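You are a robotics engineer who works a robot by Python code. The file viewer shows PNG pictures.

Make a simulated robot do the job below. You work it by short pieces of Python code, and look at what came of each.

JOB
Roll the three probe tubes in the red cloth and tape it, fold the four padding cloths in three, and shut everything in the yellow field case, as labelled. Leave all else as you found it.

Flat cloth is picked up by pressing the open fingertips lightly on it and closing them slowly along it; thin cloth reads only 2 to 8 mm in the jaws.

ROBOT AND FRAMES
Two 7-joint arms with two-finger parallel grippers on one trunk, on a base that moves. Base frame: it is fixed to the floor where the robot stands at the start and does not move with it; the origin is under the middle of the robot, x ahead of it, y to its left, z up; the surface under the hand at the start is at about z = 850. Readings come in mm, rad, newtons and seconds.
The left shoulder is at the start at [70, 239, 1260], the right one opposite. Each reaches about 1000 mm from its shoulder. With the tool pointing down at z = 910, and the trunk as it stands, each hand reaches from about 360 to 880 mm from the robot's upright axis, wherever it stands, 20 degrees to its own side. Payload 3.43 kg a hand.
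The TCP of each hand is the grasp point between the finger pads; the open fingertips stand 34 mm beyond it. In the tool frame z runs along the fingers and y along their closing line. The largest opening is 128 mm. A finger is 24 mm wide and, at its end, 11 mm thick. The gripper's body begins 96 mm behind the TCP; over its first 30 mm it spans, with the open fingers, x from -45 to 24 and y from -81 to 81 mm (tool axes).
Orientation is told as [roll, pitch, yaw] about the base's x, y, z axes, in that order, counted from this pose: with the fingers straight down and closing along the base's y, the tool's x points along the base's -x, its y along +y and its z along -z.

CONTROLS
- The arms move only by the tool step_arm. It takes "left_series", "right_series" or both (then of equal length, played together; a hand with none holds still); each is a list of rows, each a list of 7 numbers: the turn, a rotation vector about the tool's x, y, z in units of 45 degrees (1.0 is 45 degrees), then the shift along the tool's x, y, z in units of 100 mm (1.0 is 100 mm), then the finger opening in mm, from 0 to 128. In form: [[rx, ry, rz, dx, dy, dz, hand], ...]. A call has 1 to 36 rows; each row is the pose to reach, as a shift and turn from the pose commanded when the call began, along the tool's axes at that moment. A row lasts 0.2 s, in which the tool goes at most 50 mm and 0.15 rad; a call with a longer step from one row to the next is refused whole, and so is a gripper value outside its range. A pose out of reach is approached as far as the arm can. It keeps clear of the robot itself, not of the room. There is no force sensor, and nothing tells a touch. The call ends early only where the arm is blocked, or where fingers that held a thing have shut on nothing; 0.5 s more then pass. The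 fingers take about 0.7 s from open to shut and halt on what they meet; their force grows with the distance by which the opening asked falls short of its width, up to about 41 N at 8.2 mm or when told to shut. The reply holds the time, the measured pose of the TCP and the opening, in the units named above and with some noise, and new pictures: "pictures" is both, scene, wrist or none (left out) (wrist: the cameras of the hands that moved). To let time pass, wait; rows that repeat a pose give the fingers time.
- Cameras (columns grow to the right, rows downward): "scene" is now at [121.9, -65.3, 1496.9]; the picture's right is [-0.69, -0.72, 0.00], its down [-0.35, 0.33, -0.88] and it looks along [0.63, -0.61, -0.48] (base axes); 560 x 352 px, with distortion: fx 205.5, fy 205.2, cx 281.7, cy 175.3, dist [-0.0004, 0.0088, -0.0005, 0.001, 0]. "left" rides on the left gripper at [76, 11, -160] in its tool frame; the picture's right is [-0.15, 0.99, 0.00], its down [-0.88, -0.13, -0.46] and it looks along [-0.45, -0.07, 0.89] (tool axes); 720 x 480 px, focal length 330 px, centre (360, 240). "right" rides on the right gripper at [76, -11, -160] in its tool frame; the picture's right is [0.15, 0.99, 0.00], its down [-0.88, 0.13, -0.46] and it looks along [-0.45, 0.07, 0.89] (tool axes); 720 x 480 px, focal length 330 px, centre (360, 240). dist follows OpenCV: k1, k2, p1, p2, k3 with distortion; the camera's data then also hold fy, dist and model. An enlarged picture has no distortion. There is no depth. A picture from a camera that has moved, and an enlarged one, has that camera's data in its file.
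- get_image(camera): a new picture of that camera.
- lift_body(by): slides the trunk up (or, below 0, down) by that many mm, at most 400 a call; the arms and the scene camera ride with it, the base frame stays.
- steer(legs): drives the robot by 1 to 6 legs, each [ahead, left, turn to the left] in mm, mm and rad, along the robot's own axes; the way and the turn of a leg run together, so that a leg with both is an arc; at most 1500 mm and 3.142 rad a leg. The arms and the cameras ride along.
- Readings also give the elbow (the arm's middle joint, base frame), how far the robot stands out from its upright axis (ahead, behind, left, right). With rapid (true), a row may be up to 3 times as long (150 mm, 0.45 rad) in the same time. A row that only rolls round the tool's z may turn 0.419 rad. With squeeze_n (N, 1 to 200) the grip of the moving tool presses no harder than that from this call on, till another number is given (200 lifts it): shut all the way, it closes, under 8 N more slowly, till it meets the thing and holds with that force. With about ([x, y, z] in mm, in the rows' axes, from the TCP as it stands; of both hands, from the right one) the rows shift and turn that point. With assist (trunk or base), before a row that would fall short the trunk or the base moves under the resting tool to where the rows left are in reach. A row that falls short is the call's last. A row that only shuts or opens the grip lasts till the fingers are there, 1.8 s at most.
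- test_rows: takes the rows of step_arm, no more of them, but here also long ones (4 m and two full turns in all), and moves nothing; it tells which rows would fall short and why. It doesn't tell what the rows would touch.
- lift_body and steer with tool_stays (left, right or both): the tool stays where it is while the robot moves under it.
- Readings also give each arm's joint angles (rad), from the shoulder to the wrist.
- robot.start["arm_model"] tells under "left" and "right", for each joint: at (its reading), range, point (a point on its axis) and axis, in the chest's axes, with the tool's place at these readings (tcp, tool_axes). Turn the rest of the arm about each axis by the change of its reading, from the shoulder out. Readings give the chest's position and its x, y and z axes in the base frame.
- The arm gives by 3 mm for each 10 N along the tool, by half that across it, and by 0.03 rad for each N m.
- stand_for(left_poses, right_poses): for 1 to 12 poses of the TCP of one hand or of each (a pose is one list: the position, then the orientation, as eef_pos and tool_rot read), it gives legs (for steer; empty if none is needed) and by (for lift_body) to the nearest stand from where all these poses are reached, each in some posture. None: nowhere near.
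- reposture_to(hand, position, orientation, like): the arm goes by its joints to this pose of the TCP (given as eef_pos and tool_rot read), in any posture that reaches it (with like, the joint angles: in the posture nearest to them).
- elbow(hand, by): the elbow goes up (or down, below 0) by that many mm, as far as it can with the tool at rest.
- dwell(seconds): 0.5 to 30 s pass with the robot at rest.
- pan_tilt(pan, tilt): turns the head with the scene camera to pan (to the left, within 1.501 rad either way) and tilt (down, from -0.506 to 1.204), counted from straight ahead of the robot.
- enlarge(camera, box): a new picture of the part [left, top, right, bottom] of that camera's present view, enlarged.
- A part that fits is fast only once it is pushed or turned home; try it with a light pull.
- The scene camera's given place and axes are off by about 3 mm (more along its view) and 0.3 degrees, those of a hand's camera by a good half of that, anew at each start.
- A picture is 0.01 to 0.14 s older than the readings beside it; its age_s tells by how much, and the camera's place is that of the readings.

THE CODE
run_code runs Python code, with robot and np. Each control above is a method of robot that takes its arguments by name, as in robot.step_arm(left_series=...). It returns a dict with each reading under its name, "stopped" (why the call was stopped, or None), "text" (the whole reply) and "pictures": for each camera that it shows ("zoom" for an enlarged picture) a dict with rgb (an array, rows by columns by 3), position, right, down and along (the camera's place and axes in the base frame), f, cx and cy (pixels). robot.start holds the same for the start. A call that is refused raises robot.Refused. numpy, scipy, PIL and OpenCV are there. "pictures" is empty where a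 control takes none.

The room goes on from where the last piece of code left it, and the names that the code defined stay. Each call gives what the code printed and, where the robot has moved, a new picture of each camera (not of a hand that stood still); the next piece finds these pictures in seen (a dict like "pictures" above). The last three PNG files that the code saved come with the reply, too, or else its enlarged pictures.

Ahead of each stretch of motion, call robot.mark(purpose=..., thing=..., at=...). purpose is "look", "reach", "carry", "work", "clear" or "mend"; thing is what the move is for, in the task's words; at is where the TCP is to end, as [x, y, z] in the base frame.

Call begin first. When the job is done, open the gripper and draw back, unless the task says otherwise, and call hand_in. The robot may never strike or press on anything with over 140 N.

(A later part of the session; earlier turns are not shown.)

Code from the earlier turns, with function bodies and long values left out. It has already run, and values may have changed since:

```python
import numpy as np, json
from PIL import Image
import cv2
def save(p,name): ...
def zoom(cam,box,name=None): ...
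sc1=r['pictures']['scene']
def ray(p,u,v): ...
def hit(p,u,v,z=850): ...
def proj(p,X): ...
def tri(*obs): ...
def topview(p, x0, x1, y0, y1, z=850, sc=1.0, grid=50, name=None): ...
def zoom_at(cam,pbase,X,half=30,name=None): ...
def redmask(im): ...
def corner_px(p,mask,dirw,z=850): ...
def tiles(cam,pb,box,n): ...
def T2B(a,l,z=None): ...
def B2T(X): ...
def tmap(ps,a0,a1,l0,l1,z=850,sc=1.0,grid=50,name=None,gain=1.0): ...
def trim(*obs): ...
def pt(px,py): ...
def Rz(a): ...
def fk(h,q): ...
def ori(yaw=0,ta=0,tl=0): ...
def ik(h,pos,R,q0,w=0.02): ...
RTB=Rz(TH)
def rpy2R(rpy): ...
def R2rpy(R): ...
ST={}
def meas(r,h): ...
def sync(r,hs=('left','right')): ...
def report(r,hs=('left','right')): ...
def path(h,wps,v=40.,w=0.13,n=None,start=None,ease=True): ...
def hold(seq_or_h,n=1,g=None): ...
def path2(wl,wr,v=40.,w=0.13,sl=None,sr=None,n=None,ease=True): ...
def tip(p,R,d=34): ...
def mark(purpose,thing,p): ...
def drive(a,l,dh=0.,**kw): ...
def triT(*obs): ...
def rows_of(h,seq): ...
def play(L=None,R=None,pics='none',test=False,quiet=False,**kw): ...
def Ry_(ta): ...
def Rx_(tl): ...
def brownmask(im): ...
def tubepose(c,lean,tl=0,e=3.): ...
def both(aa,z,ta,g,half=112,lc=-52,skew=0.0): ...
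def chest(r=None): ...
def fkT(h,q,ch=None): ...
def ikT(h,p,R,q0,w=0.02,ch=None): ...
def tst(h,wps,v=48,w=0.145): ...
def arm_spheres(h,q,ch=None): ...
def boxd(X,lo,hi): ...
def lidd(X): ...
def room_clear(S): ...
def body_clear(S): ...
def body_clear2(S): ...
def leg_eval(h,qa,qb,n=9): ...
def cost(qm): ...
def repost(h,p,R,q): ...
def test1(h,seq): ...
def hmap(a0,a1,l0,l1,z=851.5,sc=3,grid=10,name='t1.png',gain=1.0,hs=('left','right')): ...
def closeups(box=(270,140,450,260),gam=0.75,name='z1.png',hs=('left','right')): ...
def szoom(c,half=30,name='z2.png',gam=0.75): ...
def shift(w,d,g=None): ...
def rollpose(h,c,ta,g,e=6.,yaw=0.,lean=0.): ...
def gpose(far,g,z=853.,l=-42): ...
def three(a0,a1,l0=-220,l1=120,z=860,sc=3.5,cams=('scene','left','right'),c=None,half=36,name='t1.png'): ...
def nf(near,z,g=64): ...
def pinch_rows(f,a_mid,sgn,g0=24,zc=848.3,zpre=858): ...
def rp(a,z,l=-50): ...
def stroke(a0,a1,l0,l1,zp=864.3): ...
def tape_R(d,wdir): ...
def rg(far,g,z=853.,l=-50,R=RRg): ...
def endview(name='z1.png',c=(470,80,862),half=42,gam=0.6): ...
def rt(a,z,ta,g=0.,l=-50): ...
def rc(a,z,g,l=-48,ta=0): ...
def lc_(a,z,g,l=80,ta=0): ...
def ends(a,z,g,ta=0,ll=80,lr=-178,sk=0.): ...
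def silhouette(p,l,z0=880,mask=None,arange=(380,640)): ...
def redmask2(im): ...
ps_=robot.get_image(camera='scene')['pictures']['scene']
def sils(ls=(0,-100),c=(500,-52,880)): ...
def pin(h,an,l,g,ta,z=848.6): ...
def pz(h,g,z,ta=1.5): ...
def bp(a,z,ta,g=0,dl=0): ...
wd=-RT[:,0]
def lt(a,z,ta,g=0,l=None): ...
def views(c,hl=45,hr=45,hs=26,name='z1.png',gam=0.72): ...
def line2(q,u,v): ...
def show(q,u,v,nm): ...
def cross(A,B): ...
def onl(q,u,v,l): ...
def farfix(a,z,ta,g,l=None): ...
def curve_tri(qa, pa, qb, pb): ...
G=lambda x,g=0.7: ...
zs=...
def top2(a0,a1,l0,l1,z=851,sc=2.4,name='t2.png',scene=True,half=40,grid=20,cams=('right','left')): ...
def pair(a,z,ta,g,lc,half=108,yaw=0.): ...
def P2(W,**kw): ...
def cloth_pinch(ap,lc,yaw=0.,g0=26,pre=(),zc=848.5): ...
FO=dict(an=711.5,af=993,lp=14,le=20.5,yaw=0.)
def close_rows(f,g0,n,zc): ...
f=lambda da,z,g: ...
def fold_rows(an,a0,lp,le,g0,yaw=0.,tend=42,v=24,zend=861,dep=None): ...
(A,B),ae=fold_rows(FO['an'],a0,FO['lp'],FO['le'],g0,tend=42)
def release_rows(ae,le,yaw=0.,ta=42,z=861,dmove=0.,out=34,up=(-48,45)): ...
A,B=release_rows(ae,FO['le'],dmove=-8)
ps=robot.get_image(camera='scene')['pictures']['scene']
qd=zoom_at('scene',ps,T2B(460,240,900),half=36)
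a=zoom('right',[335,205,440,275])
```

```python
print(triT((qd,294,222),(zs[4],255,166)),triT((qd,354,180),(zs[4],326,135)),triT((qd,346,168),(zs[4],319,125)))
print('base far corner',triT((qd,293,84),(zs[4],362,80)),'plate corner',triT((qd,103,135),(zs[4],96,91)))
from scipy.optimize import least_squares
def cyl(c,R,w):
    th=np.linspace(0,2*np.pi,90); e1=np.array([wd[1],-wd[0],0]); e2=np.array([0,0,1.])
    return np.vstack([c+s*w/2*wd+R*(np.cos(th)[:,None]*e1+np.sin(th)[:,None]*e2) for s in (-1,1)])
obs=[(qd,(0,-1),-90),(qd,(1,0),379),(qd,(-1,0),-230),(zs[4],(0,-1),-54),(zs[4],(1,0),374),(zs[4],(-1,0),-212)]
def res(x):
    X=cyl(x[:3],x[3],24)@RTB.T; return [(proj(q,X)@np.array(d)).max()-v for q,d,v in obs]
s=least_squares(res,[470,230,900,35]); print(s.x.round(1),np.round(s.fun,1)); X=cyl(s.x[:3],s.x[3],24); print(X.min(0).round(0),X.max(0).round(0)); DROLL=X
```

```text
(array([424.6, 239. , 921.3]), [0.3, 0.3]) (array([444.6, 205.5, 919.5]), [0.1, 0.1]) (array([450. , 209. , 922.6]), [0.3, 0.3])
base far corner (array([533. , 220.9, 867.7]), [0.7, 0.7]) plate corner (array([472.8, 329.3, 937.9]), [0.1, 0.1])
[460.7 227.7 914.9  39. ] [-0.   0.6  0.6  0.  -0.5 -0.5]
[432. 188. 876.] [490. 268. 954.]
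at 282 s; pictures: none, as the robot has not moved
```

```python
def hand_clear(rows,X):
    m=1e9
    for p,R,g in rows:
        Y=(X-p)@R
        d=np.maximum(np.maximum(np.array([-47,-83,-150])-Y,Y-np.array([26,83,-96])),0); m=min(m,np.linalg.norm(d,axis=1).min())
        dz=np.maximum(np.maximum(-280-Y[:,2],Y[:,2]+140),0); dr=np.maximum(np.hypot(Y[:,0],Y[:,1])-52,0); m=min(m,np.hypot(dz,dr).min())
    return round(float(m),1)
def fold_plan(an,af,lp,le,yaw,g0=56,tend=38,extra=6.,pre=None):
    ap=an+(af-an)*2/3; u=np.array([np.cos(np.radians(yaw)),np.sin(np.radians(yaw))])
    f=lambda da,z,g,ta=0: pair(ap+da*u[0],z,ta,g,lp+da*u[1],108,yaw)
    A,B=P2((pre or [])+[f(-22,880,g0,3),f(0,860,g0),f(0,848.8,g0)],v=36)
    a,b=close_rows(f,g0,9,848.4)
    a0=ap-(g0-3)/2; l0=lp-(g0-3)/2*u[1]; ae=an+extra; D=a0-ae; W=[]
    for s,h,t in ((0.03,13,1),(0.12,35,5),(0.30,56,12),(0.55,63,22),(0.80,52,32),(0.96,32,40),(1.0,11.5,42)):
        W.append(pair(a0-D*s,850+h,t*tend/42,0,l0+(le-l0)*s,109,yaw))
    return (A+a,B+b),W,ae
GR=dict(an=676,af=958,lp=289,le=299,yaw=-2.3)
(A,B),W,ae=fold_plan(**GR,tend=36,extra=9)
a,b=P2(W,v=22,w=0.12,sl=A[-1],sr=B[-1])
ra,rb=release_rows(ae,GR['le'],GR['yaw'],ta=36,z=861.5,out=26,up=(-26,50))
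print(len(A),len(a),len(ra),'clear',hand_clear(b+rb,DROLL))
t=play(A+a,B+b,test=True)
if 'every row' in t['text']:
    mark('reach','grey padding cloth',A[-1][0]); play(A,B)
    closeups(box=(230,80,490,253))
```

```text
18 12 8 clear 22.2
30 rows: every row is in reach
t 286.0 stopped None | base [111.72 301.95] 0.006 chest z 1185.5
  left T [842.73 396.91 885.4 ] err [ 0.87 -1.06  3.  ] rot err 0.011 grip 2.2 elbow [ 597.  637. 1148.] q [ 1.48  0.3  -1.57  1.19 -1.64  1.5  -0.73]
  right T [833.98 182.69 885.2 ] err [0.8  0.54 2.8 ] rot err 0.009 grip 2.6 elbow [ 596.  -50. 1208.] q [ 1.65  0.34 -1.91  1.25 -1.4   1.29 -0.65]
at 286 s; pictures: scene, right, left, z1.png
```

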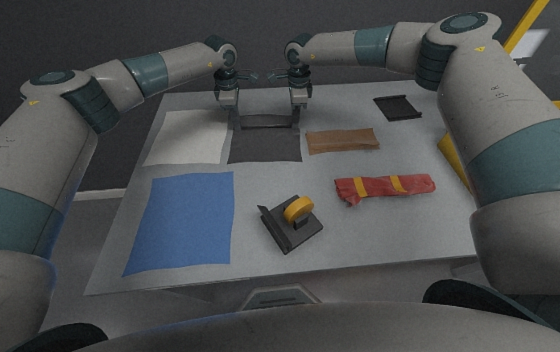

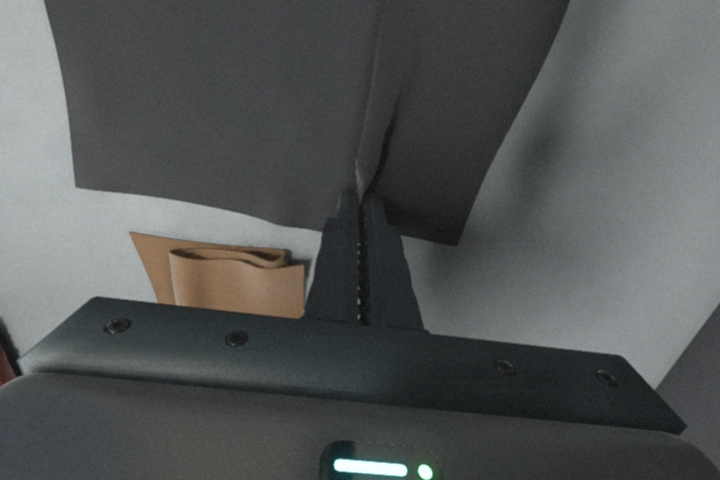

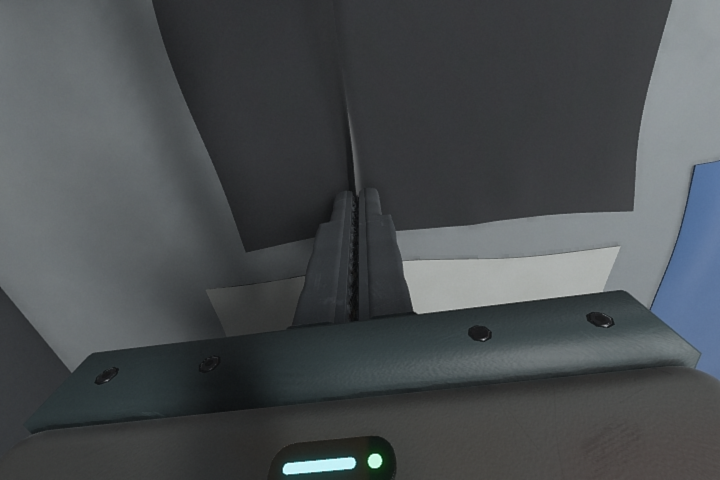

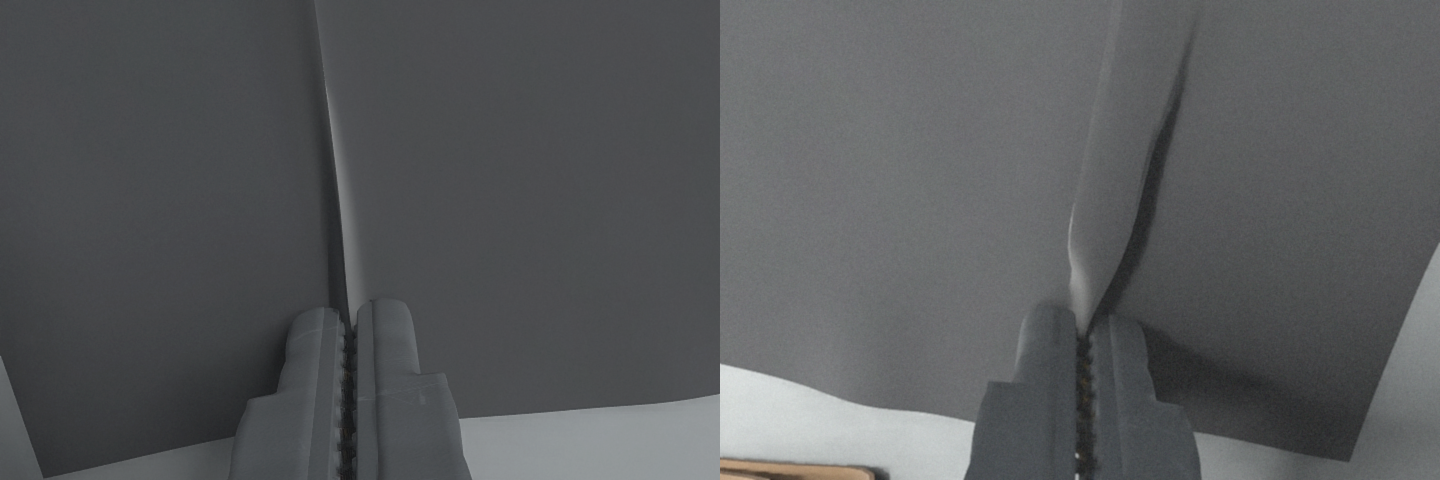

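```python
top2(640,1000,140,460,sc=2.1,half=44)
```

```text
at 286 s; pictures: t2.png
```

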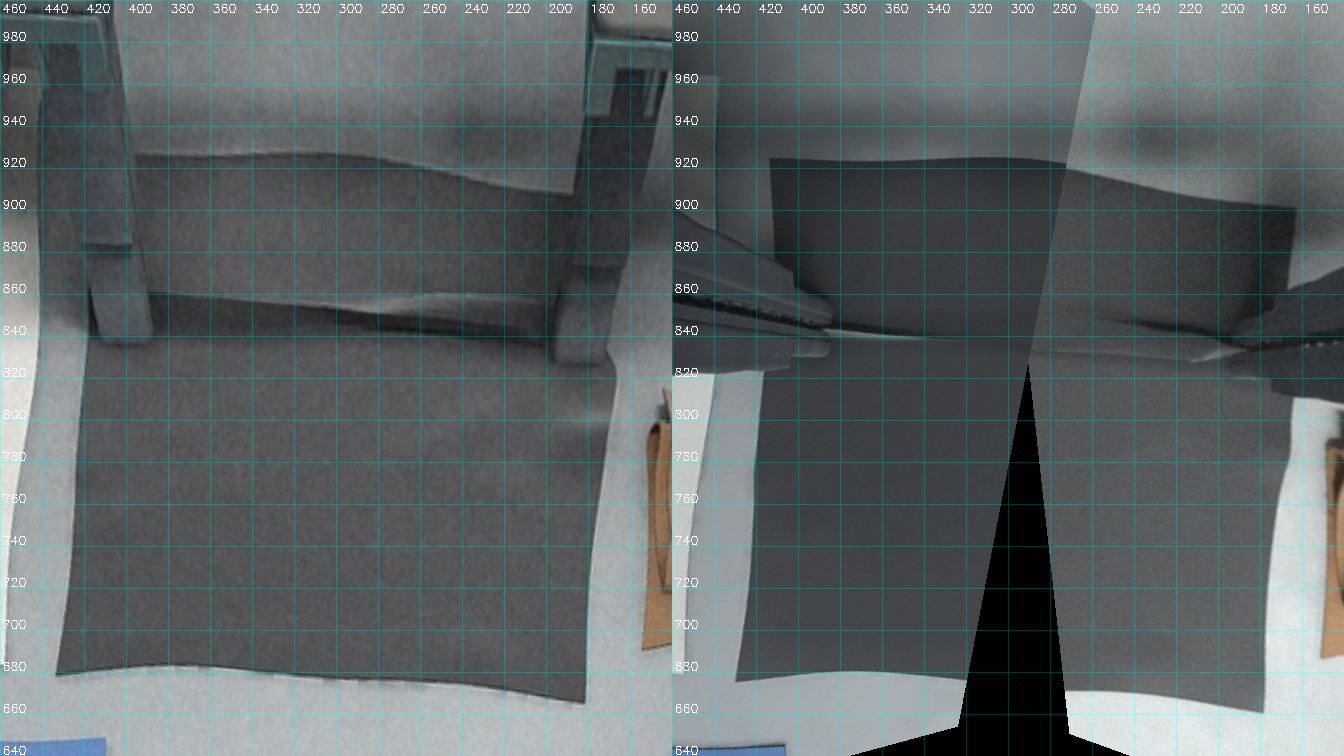

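```python
mark('work','grey padding cloth',a[-1][0]); play(a,b)
top2(620,840,140,460,sc=2.1,z=852,half=44)
```

```text
t 289.1 stopped None | base [111.63 301.93] 0.006 chest z 1186.3
  left T [669.48 408.93 889.1 ] err [0.07 0.21 0.09] rot err 0.006 grip 2.2 elbow [ 550.  751. 1126.] q [ 1.42  0.59 -1.74  2.3  -2.46  1.55  0.16]
  right T [660.47 190.88 889.1 ] err [-0.18 -0.01  0.09] rot err 0.004 grip 2.6 elbow [ 577. -103. 1230.] q [ 1.72  0.46 -2.1   2.31 -2.39  1.41  0.52]
at 289 s; pictures: scene, right, left, t2.png
```

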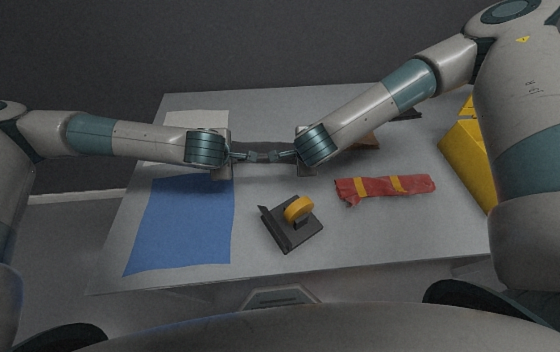

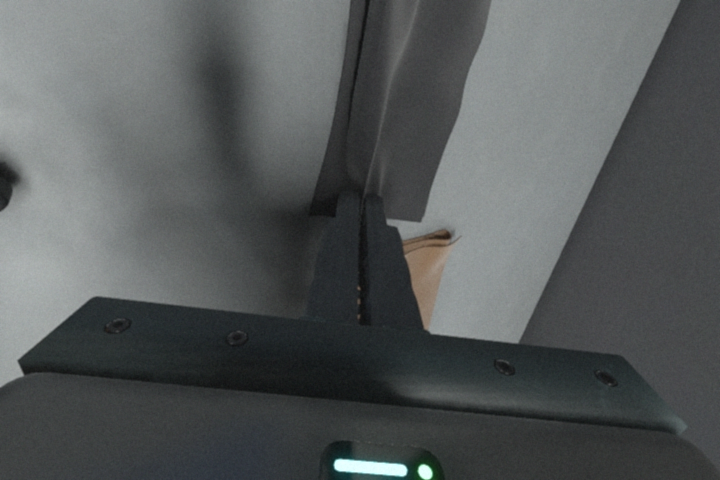

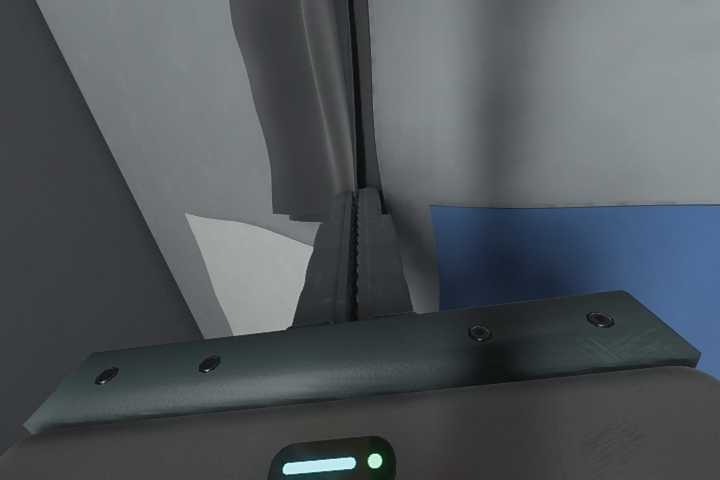

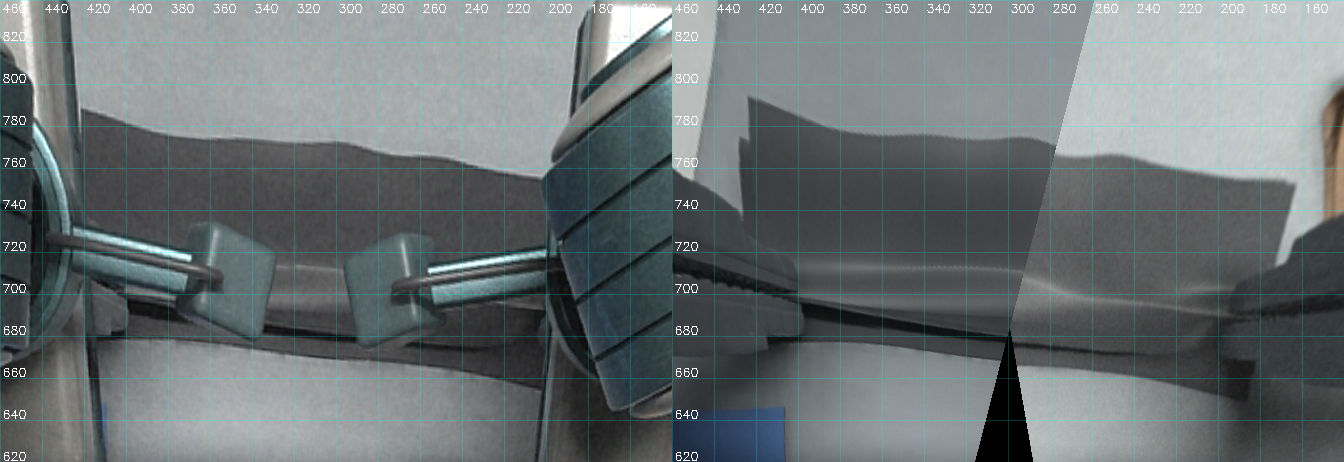

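```python
ra,rb=release_rows(ae,GR['le']+1,-3.6,ta=36,z=861.5,dmove=-3.5,out=26,up=(-26,50))
print(hand_clear(rb,DROLL))
mark('clear','grey padding cloth',ra[-1][0]); play(ra,rb)
top2(620,840,140,460,sc=2.1,z=854,half=44)
```

```text
17.6
t 291.7 stopped None | base [111.63 301.93] 0.006 chest z 1187.9
  left T [655.95 410.79 947.5 ] err [ 0.08 -0.26 -0.35] rot err 0.002 grip 17.3 elbow [ 552.  754. 1182.] q [ 1.56  0.6  -1.63  2.26 -2.04  1.54  0.04]
  right T [642.01 194.35 948.2 ] err [-0.17  0.87  0.35] rot err 0.002 grip 16.6 elbow [ 562. -115. 1286.] q [ 1.85  0.49 -1.98  2.29 -1.98  1.33  0.36]
at 292 s; pictures: scene, right, left, t2.png
```

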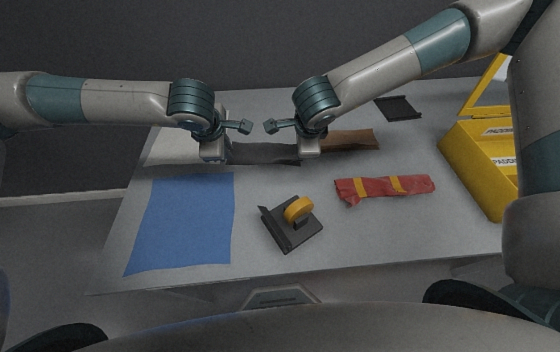

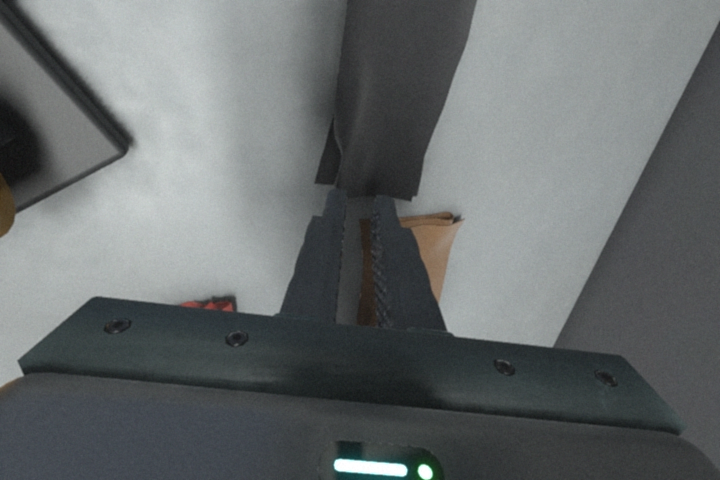

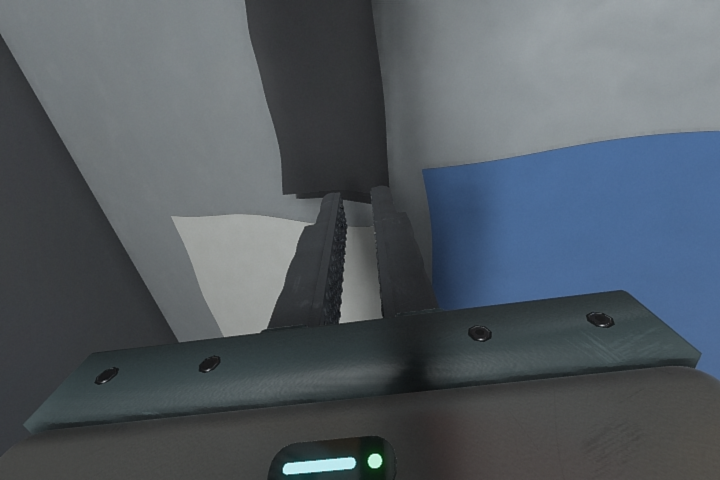

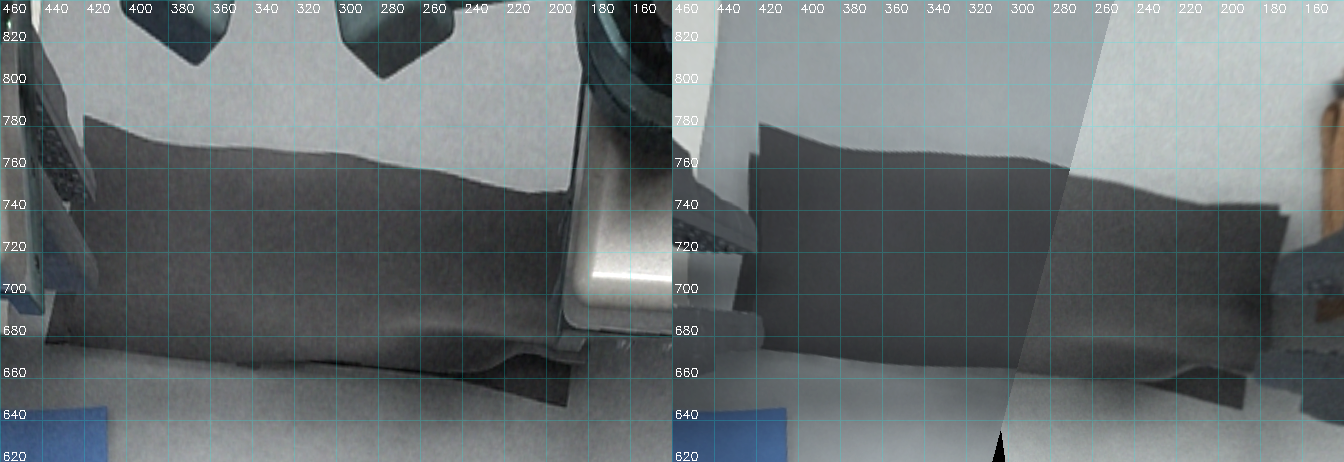

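```python
found=[]
def walk(n,v,d=0):
    if isinstance(v,dict):
        if 'rgb' in v and 'along' in v:
            al=RTB.T@np.array(v['along']); found.append((n,round(float(np.degrees(np.arctan2(al[1],al[0])))),round(float(al[2]),2),v['rgb'].shape[:2],round(float(v['f'])),B2T(v['position']).round(0),v))
        elif d<3:
            for k,x in list(v.items()): walk(n+'.'+str(k),x,d+1)
    elif isinstance(v,(list,tuple)) and d<2 and len(v)<40:
        for i,x in enumerate(v): walk(n+'[%d]'%i,x,d+1)
for k,v in list(globals().items()):
    if k not in ('found',) and not k.startswith('_'): walk(k,v)
for f_ in found:
    if f_[4]<340 and f_[3][1]==560: print(f_[:6])
```

```text
('seen.scene', -6, -0.82, (352, 560), 206, array([ 239.,  293., 1388.]))
('P0.scene', -28, -0.48, (352, 560), 206, array([ 135.,  -29., 1497.]))
('r.pictures.scene', -6, -0.82, (352, 560), 206, array([ 239.,  293., 1386.]))
('sc1', 10, -0.82, (352, 560), 206, array([ 126.,   26., 1460.]))
('pb', 10, -0.82, (352, 560), 206, array([ 126.,   26., 1460.]))
('sc0', -28, -0.48, (352, 560), 206, array([ 135.,  -29., 1497.]))
('sc2', -5, -0.82, (352, 560), 206, array([ 250., -238., 1460.]))
('scn', -5, -0.81, (352, 560), 206, array([ 143.,  -62., 1460.]))
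('ps', -6, -0.82, (352, 560), 206, array([ 239.,  293., 1386.]))
('ps_', -5, -0.82, (352, 560), 206, array([  43.,  -61., 1459.]))
at 292 s; pictures: none, as the robot has not moved
```

```python
im=G(sc1['rgb'],0.7).copy(); im=cv2.resize(im,None,fx=2,fy=2)
for X in [(550,750,1180),(550,1030,1180),(550,1030,850),(550,1030,0),(120,900,0),(900,1030,0)]:
    u,v=proj(sc1,T2B(*X))[0]; print(X,round(u),round(v)); cv2.circle(im,(int(2*u),int(2*v)),5,(0,255,0),2)
Image.fromarray(im).save('z1.png')
print({k:v for k,v in ST['r'].items() if 'stand' in k or 'out' in k})
```

```text
(550, 750, 1180) 37 66
(550, 1030, 1180) -67 51
(550, 1030, 850) 57 143
(550, 1030, 0) 160 223
(120, 900, 0) 143 292
(900, 1030, 0) 181 185
{"left joints allow a turn about the tool's z of": [3.491, -3.142], "right joints allow a turn about the tool's z of": [2.967, -3.665], 'stands out': [580.0, 300.0, 520.0, 490.0]}
at 292 s; pictures: z1.png
```

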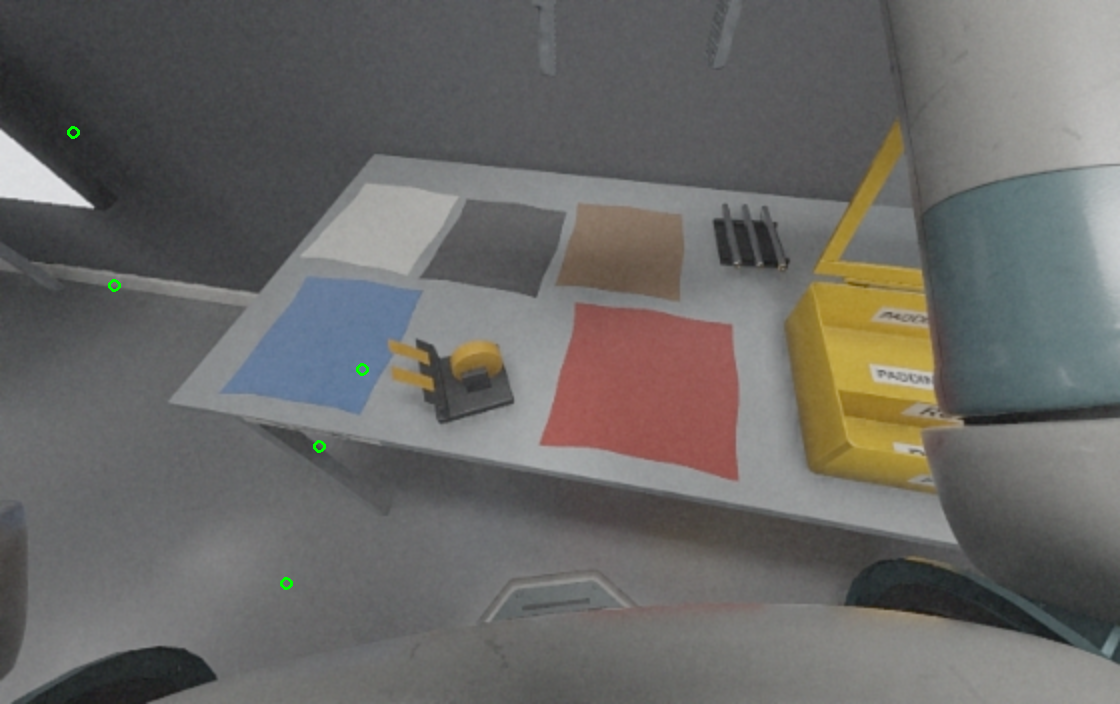

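```python
print('leg foot',B2T(hit(sc1,194,257,0)),'easel foot',B2T(hit(sc1,28,144,0)))
ps=robot.get_image(camera='scene')['pictures']['scene']; Image.fromarray(cv2.resize(G(ps['rgb'],0.6),None,fx=2,fy=2)).save('z1.png')
tmap([ps],-50,700,-100,900,z=0,sc=1.0,grid=50,name='t1.png',gain=2.5)
print(ST['r']['text'][:1500])
print({k:(v if k not in('pictures','arm_model','text') else '') for k,v in robot.start.items()})
```

```text
leg foot [368.14 677.67   0.  ] easel foot [1073.67 2675.68    0.  ]
t: 291.7
left_eef_pos: [743.5, 215.0, 947.5]
left_tool_rot: [-0.419, 0.002, 1.231]
left_gripper_width: 17.3
left_joint angles: [1.559, 0.599, -1.628, 2.258, -2.044, 1.539, 0.042]
left_elbow: [738.0, 574.0, 1182.0]
right_eef_pos: [670.7, 10.7, 948.2]
right_tool_rot: [0.419, -0.002, -1.913]
right_gripper_width: 16.6
right_joint angles: [1.855, 0.492, -1.979, 2.285, -1.976, 1.332, 0.361]
right_elbow: [509.0, -265.0, 1286.0]
left joints allow a turn about the tool's z of: [3.491, -3.142]
right joints allow a turn about the tool's z of: [2.967, -3.665]
trunk travel left (down, up): [-666.0, 274.0]
robot x, y, heading: [190.2, 259.7, -0.272]
stands out: [580.0, 300.0, 520.0, 490.0]
chest position: [194.0, 256.4, 1187.9]
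chest axes: [[0.9622, -0.2721, -0.0042], [0.2721, 0.9623, -0.0001], [0.0041, -0.001, 1.0]]
head pan, tilt: [-0.099, 0.949]
{'stopped': None, 'text': '', 't': 0.0, 'left_eef_pos': [511.8, -104.3, 1348.2], 'left_tool_rot': [0.002, 0.002, 0.0], 'left_gripper_width': 128.0, 'left_joint angles': [2.149, 0.016, -1.466, 1.337, -1.025, 1.792, -1.728], 'left_elbow': [428.0, 214.0, 1497.0], 'right_eef_pos': [481.7, -571.8, 1343.2], 'right_tool_rot': [0.002, 0.002, 0.0], 'right_gripper_width': 128.0, 'right_joint angles': [1.955, -0.005, 1.154, 1.47, 1.197, 1.997, 1.513], 'right_elbow': [462.0, -267.0, 1432.0], 'trunk travel left (down, up)': [-740.0, 200.0], 'robot x, y, heading': [-0.6, 0.0, -0.003], 'stands out': [560.0, 300.0, 300.0, 650.0], 'chest position': [5.4, -1.8, 1259.3], 'chest axes': [[1.0, 0.0001, -0.0043], [-0.0001, 1.0, 0.0014], [0.0043, -0.0014, 1.0]], 'head pan, tilt': [-0.768, 0.499], 'pictures': '', 'arm_model': ''}
at 292 s; pictures: z1.png, t1.png
```

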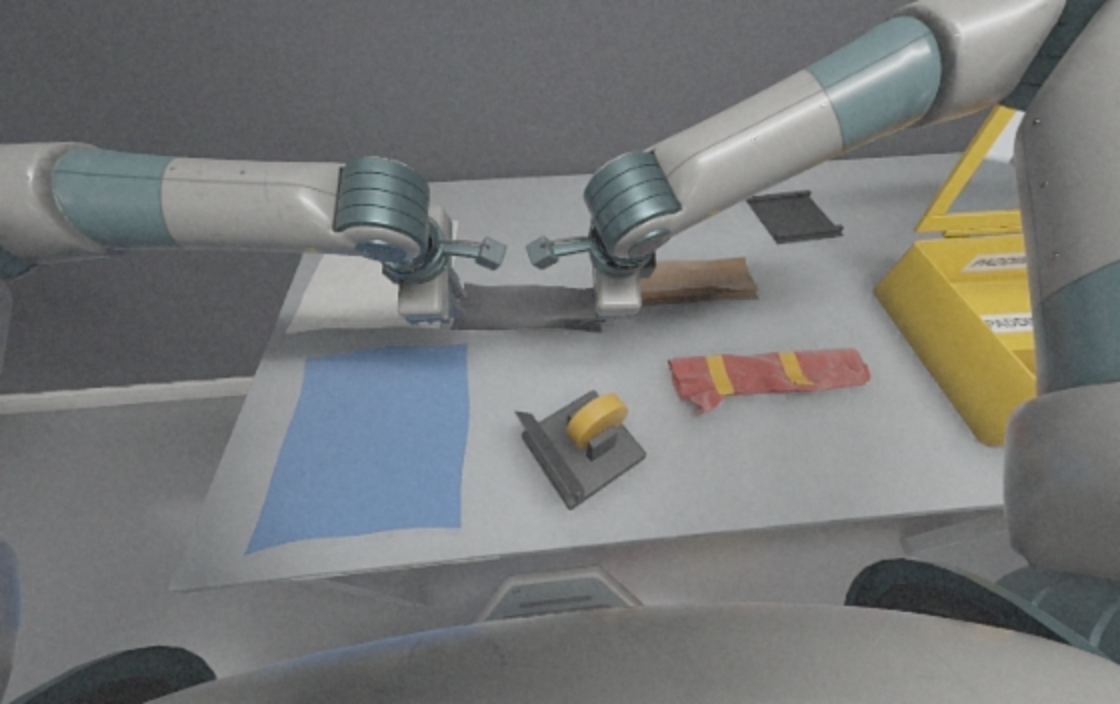

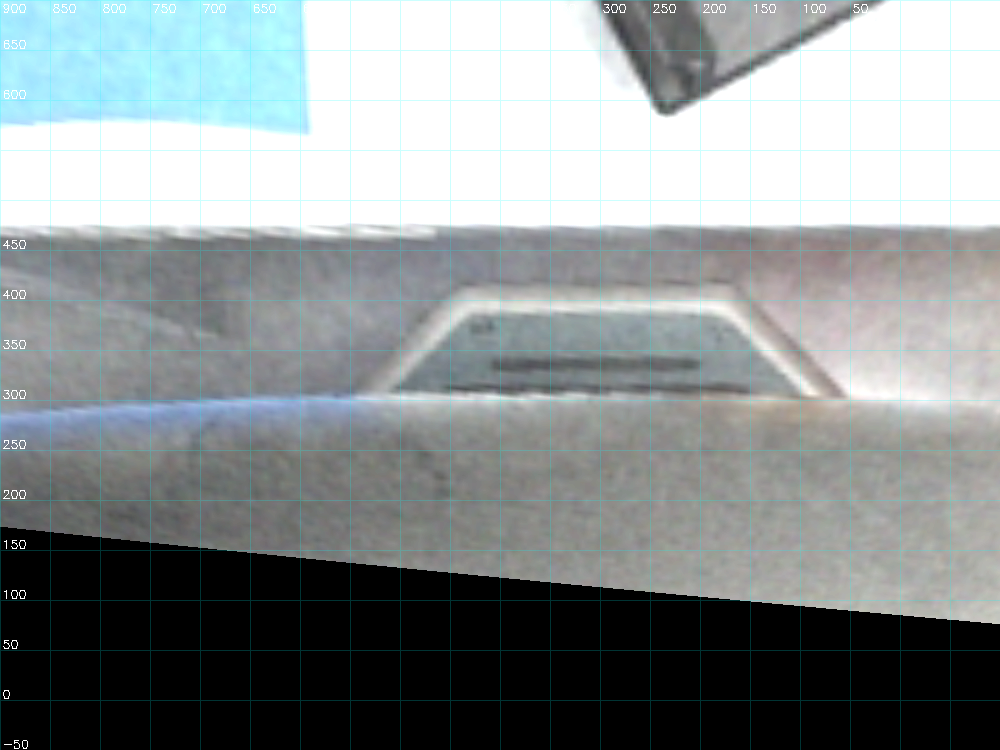

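```python
c,Rc=chest(); ch=(c+np.array([48-111.6,574-301.9,0]),Rc)
for h,w in zip(('left','right'),pair(882,850,0,56,572,108,-3)):
    q,ep,er,pts=ikT(h,w[0],w[1],{'left':[1.48,0.3,-1.57,1.19,-1.64,1.5,-0.73],'right':[1.65,0.34,-1.91,1.25,-1.4,1.29,-0.65]}[h],ch=ch); print(h,q.round(2),round(ep,1),round(er,3))
def drive2(pts,**kw):
    x,y,hd=ST['r']['robot x, y, heading']; cur=np.array([x,y]); legs=[]
    for a_,l_ in pts:
        X=T2B(a_,l_); d=Rz(-hd)[:2,:2]@(X-cur); cur=X; legs.append([float(d[0]),float(d[1]),0.])
    r=robot.steer(legs=legs,**kw); sync(r); report(r); return r
```

```text
left [ 1.48 -0.1  -1.55  0.18 -1.62  1.44 -1.35] 7.4 0.043
right [ 1.5  -0.09 -1.84  0.19 -1.33  1.44 -1.25] 2.1 0.012
at 292 s; pictures: none, as the robot has not moved
```

```python
qb=zoom('scene',[225,265,345,340]); Image.fromarray(cv2.resize(G(qb['rgb'],0.55),None,fx=1.5,fy=1.5)).save('z1.png')
im=cv2.resize(G(ps_['rgb'][265:340,225:345],0.55),None,fx=7,fy=7,interpolation=cv2.INTER_CUBIC); Image.fromarray(im).save('z2.png')
print(B2T(qb['position']),B2T(ps_['position']))
for k in ('pl','pr'): print(k,B2T(globals()[k]['position']))
```

```text
[ 239.49  292.97 1388.1 ] [  42.84  -61.19 1458.6 ]
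pl [ 665.45  -21.5  1128.3 ]
pr [ 663.59  -85.68 1128.  ]
at 292 s; pictures: z1.png, z2.png
```

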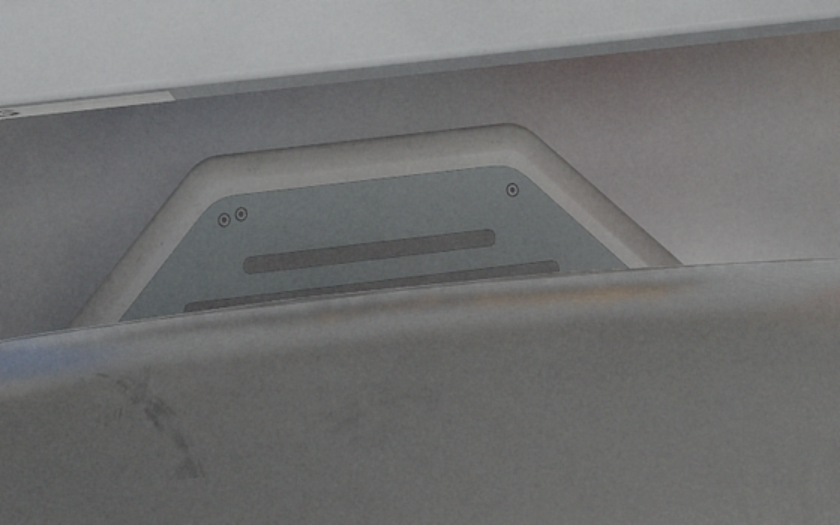

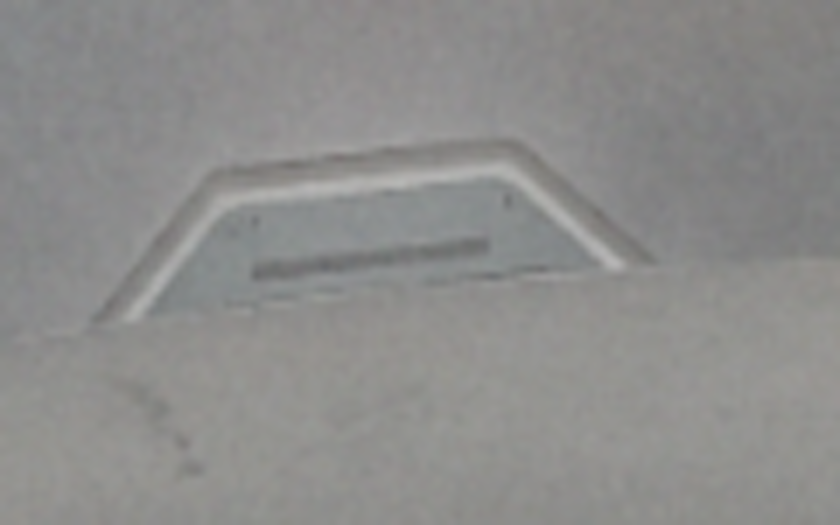

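```python
H=pair(858,910,0,56,302,108,0)
mark('reach','blue padding cloth',(554,641,944))
A,B=P2([H],v=42); play(A,B,quiet=True)
r=drive(-192,531)
top2(330,690,380,700,sc=2.1,half=50)
```

```text
t 296.8 stopped None | base [-192.98  533.  ] 0.006 chest z 1185.3
  left T [556.5  640.83 944.1 ] err [0. 0. 0.] rot err 0.0 grip 54.4 elbow [ 297.  866. 1183.] q [ 1.56  0.3  -1.56  1.12 -1.58  1.57 -0.75]
  right T [556.23 424.96 944.2 ] err [0. 0. 0.] rot err 0.0 grip 54.7 elbow [ 298.  207. 1234.] q [ 1.71  0.27 -1.87  1.12 -1.34  1.4  -0.75]
at 297 s; pictures: scene, right, left, t2.png
```

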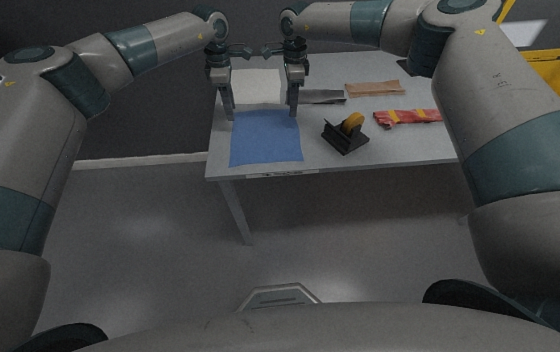

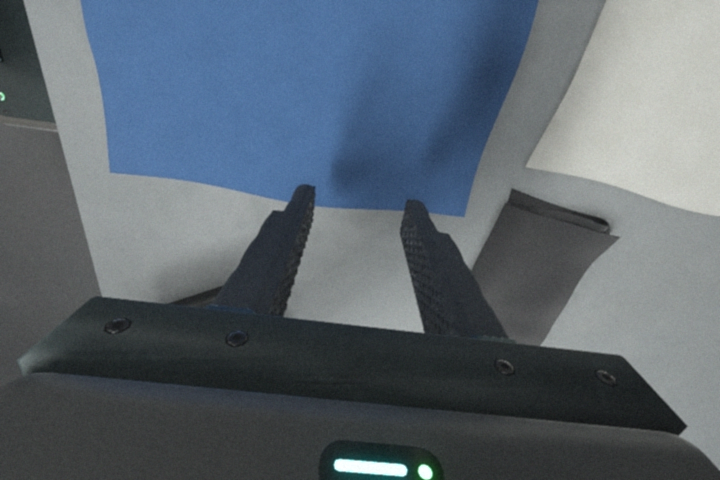

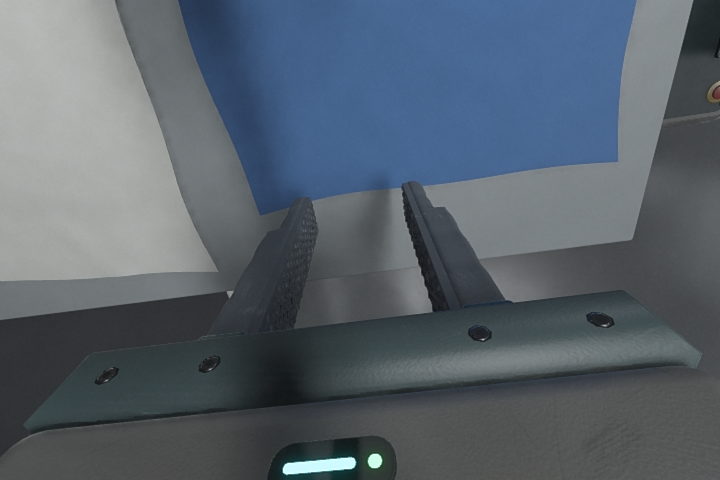

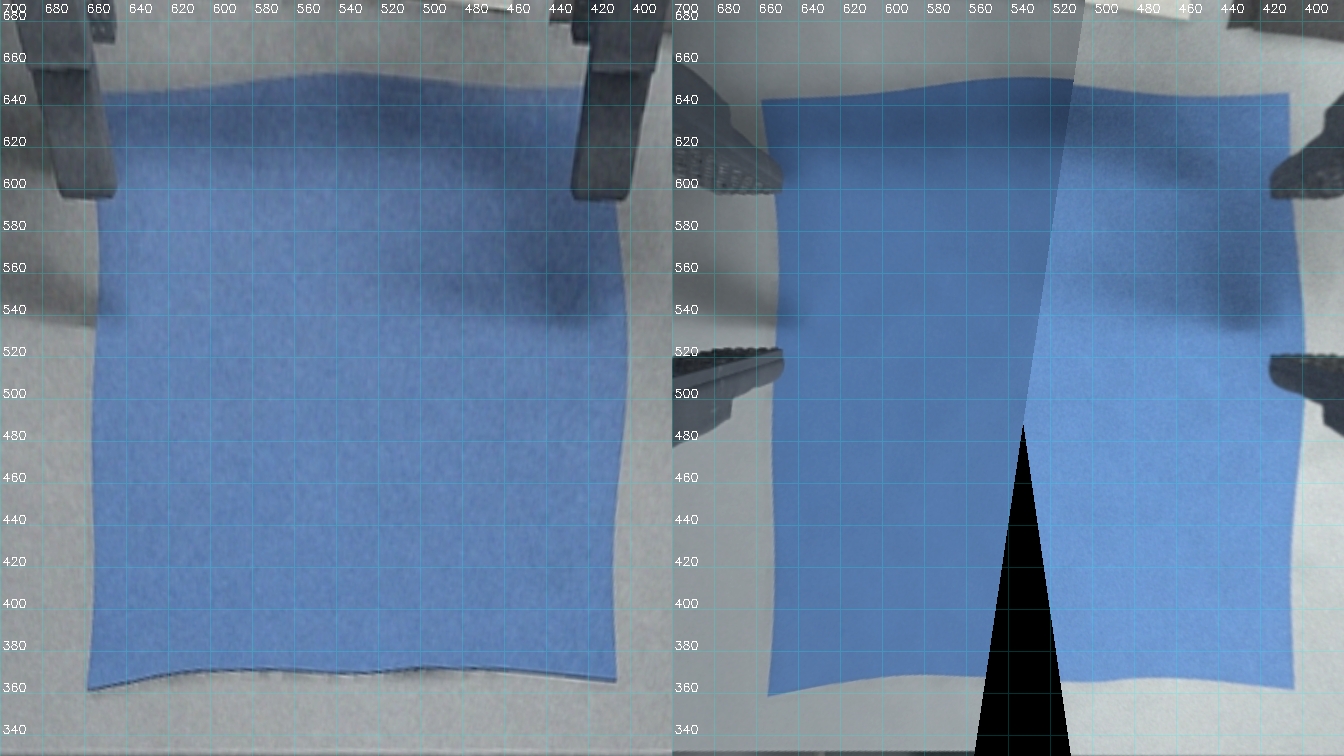

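```python
def do_fold(name,C,tend=38,extra=9,g0=58,sa=None,sb=None,box=None):
    an,af,lp,le,yaw=[C[k] for k in ('an','af','lp','le','yaw')]
    ap=an+(af-an)*2/3+2; u=np.array([np.cos(np.radians(yaw)),np.sin(np.radians(yaw))])
    f=lambda da,z,g,ta=0: pair(ap+da*u[0],z,ta,g,lp+da*u[1],108,yaw)
    A,B=P2([f(0,864,g0),f(0,848.8,g0)],v=20)
    a,b=close_rows(f,g0,10,848.4); A+=a; B+=b
    a0=ap-(g0-3)/2; l0=lp-(g0-3)/2*u[1]; ae=an+extra; D=a0-ae; W=[]
    for s,h,t in ((0.03,13,1),(0.12,35,5),(0.30,56,12),(0.55,63,22),(0.80,52,32),(0.96,32,40),(1.0,11.5,42)):
        W.append(pair(a0-D*s,850+h,t*tend/42,0,l0+(le-l0)*s,109,yaw))
    a,b=P2(W,v=22,w=0.12,sl=A[-1],sr=B[-1])
    t=play(A+a,B+b,test=True)
    if 'every row' not in t['text']: return None
    mark('reach',name,A[-1][0]); r=play(A,B)
    if min(r['left_gripper_width'],r['right_gripper_width'])<0.5 or r['stopped']: print('NO HOLD'); return None
    top2(an-35,af+30,le-160,le+160,sc=2.0,half=50,name='t1.png',scene=False)
    mark('work',name,a[-1][0]); play(a,b)
    top2(an-55,an+165,le-160,le+160,sc=2.1,z=852,half=48)
    return ae
BL=dict(an=366,af=647.5,lp=524.5,le=528,yaw=0.3)
ae=do_fold('blue padding cloth',BL)
```

```text
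27 rows: every row is in reach
t 300.2 stopped None | base [-192.89  533.03] 0.006 chest z 1185.4
  left T [527.87 631.82 885.3 ] err [ 0.27 -0.53  2.9 ] rot err 0.005 grip 9.0 elbow [ 292.  878. 1150.] q [ 1.49  0.33 -1.59  1.25 -1.64  1.5  -0.65]
  right T [528.41 417.13 885.1 ] err [-0.32  0.77  2.7 ] rot err 0.005 grip 9.3 elbow [ 293.  182. 1206.] q [ 1.64  0.33 -1.89  1.26 -1.42  1.31 -0.68]
t 303.4 stopped None | base [-192.89  533.03] 0.006 chest z 1185.3
  left T [352.92 636.7  888.7 ] err [-0.58 -0.19  0.41] rot err 0.004 grip 9.0 elbow [ 256.  966. 1127.] q [ 1.44  0.55 -1.79  2.34 -2.5   1.63  0.28]
  right T [353.77 418.35 888.2 ] err [-0.86 -0.54 -0.09] rot err 0.003 grip 9.3 elbow [ 270.  117. 1216.] q [ 1.69  0.49 -2.09  2.35 -2.47  1.44  0.49]
at 303 s; pictures: scene, right, left, t1.png, t2.png
```

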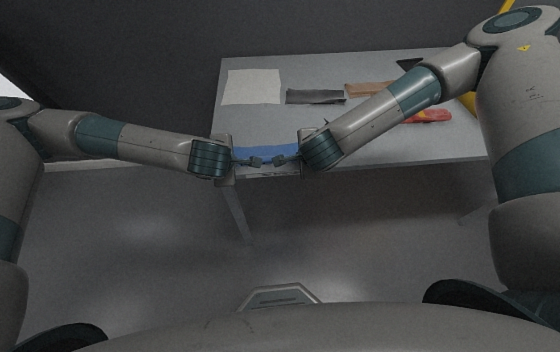

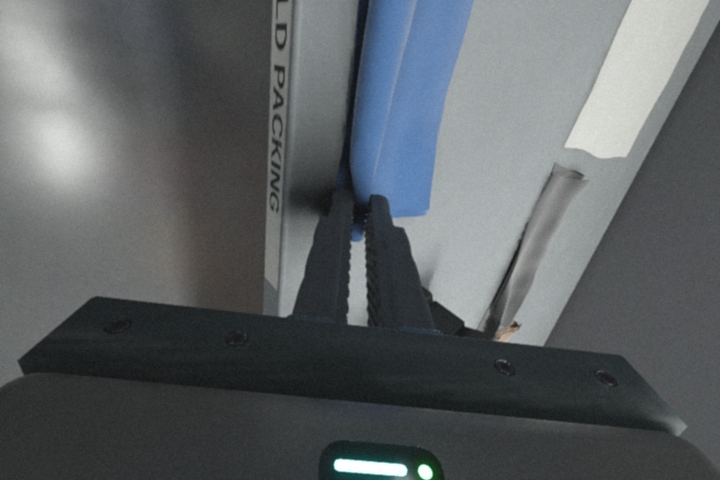

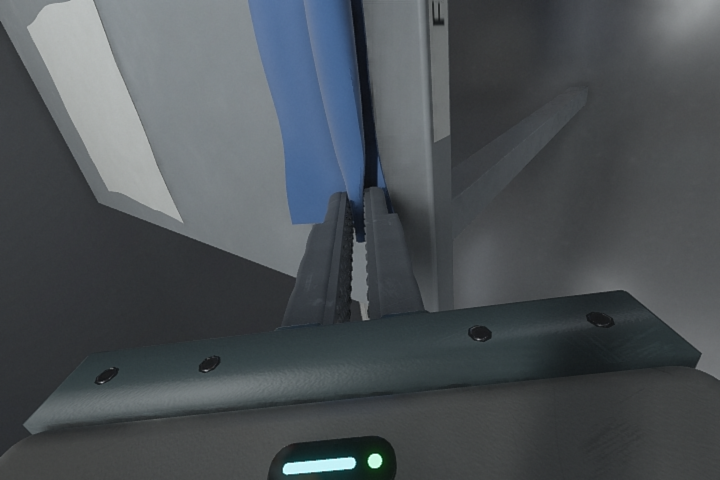

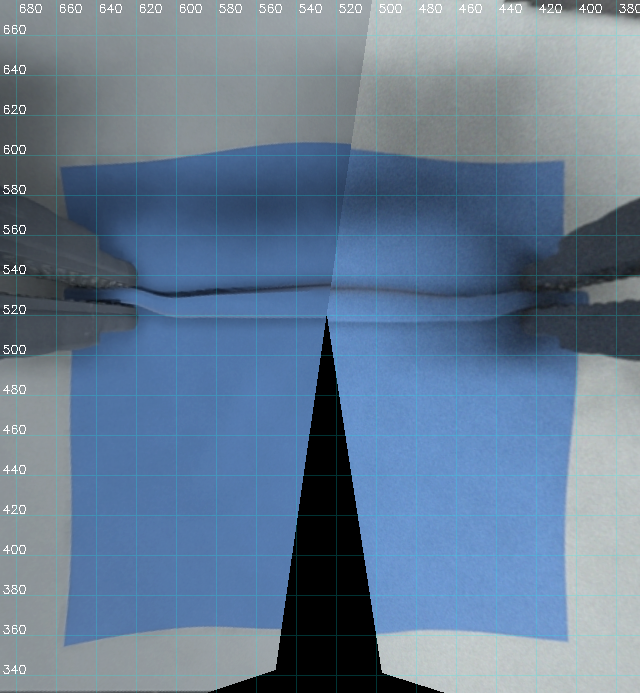

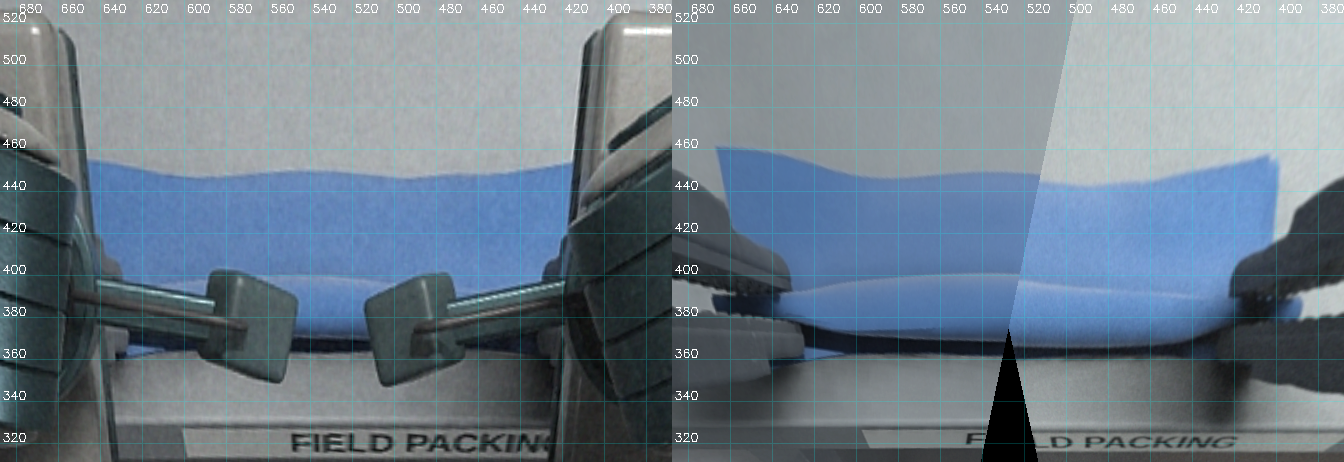

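```python
def release2(ae,le,yaw=0.,ta=38,z=861.5,dmove=0.,out=26,up=(-30,50),gh=2.):
    t=np.radians(ta); u=np.array([np.cos(np.radians(yaw)),np.sin(np.radians(yaw))])
    def w(da,dz,g,ta_=ta):
        e=max(g-gh,0)/2; da+=e*np.cos(t); return pair(ae+da*u[0],z+dz+e*np.sin(t),ta_,g,le+da*u[1],109,yaw)
    rows=([w(dmove/2,0,0),w(dmove,0,0)] if abs(dmove)>1 else [])+[w(dmove,0,gh+6),w(dmove,0,gh+13)]
    A=[x[0] for x in rows]; B=[x[1] for x in rows]
    a,b=P2([w(dmove-out*0.5,4,gh+14),w(dmove-out,10,gh+14),w(dmove+up[0],up[1],gh+20,ta-12)],v=16,sl=A[-1],sr=B[-1])
    return A+a,B+b
ra,rb=release2(ae,BL['le'],BL['yaw'],dmove=3,gh=9,z=862)
mark('clear','blue padding cloth',ra[-1][0]); play(ra,rb)
top2(310,530,370,690,sc=2.1,z=856,half=48)
```

```text
t 306.2 stopped None | base [-192.89  533.03] 0.006 chest z 1183.1
  left T [339.46 636.5  949.1 ] err [-0.95 -0.32  0.38] rot err 0.001 grip 29.1 elbow [ 257.  973. 1181.] q [ 1.57  0.56 -1.64  2.31 -2.06  1.61  0.18]
  right T [340.71 418.57 949.3 ] err [-0.84 -0.25  0.58] rot err 0.004 grip 29.4 elbow [ 252.  101. 1279.] q [ 1.85  0.53 -1.97  2.32 -2.02  1.32  0.29]
at 306 s; pictures: scene, right, left, t2.png
```

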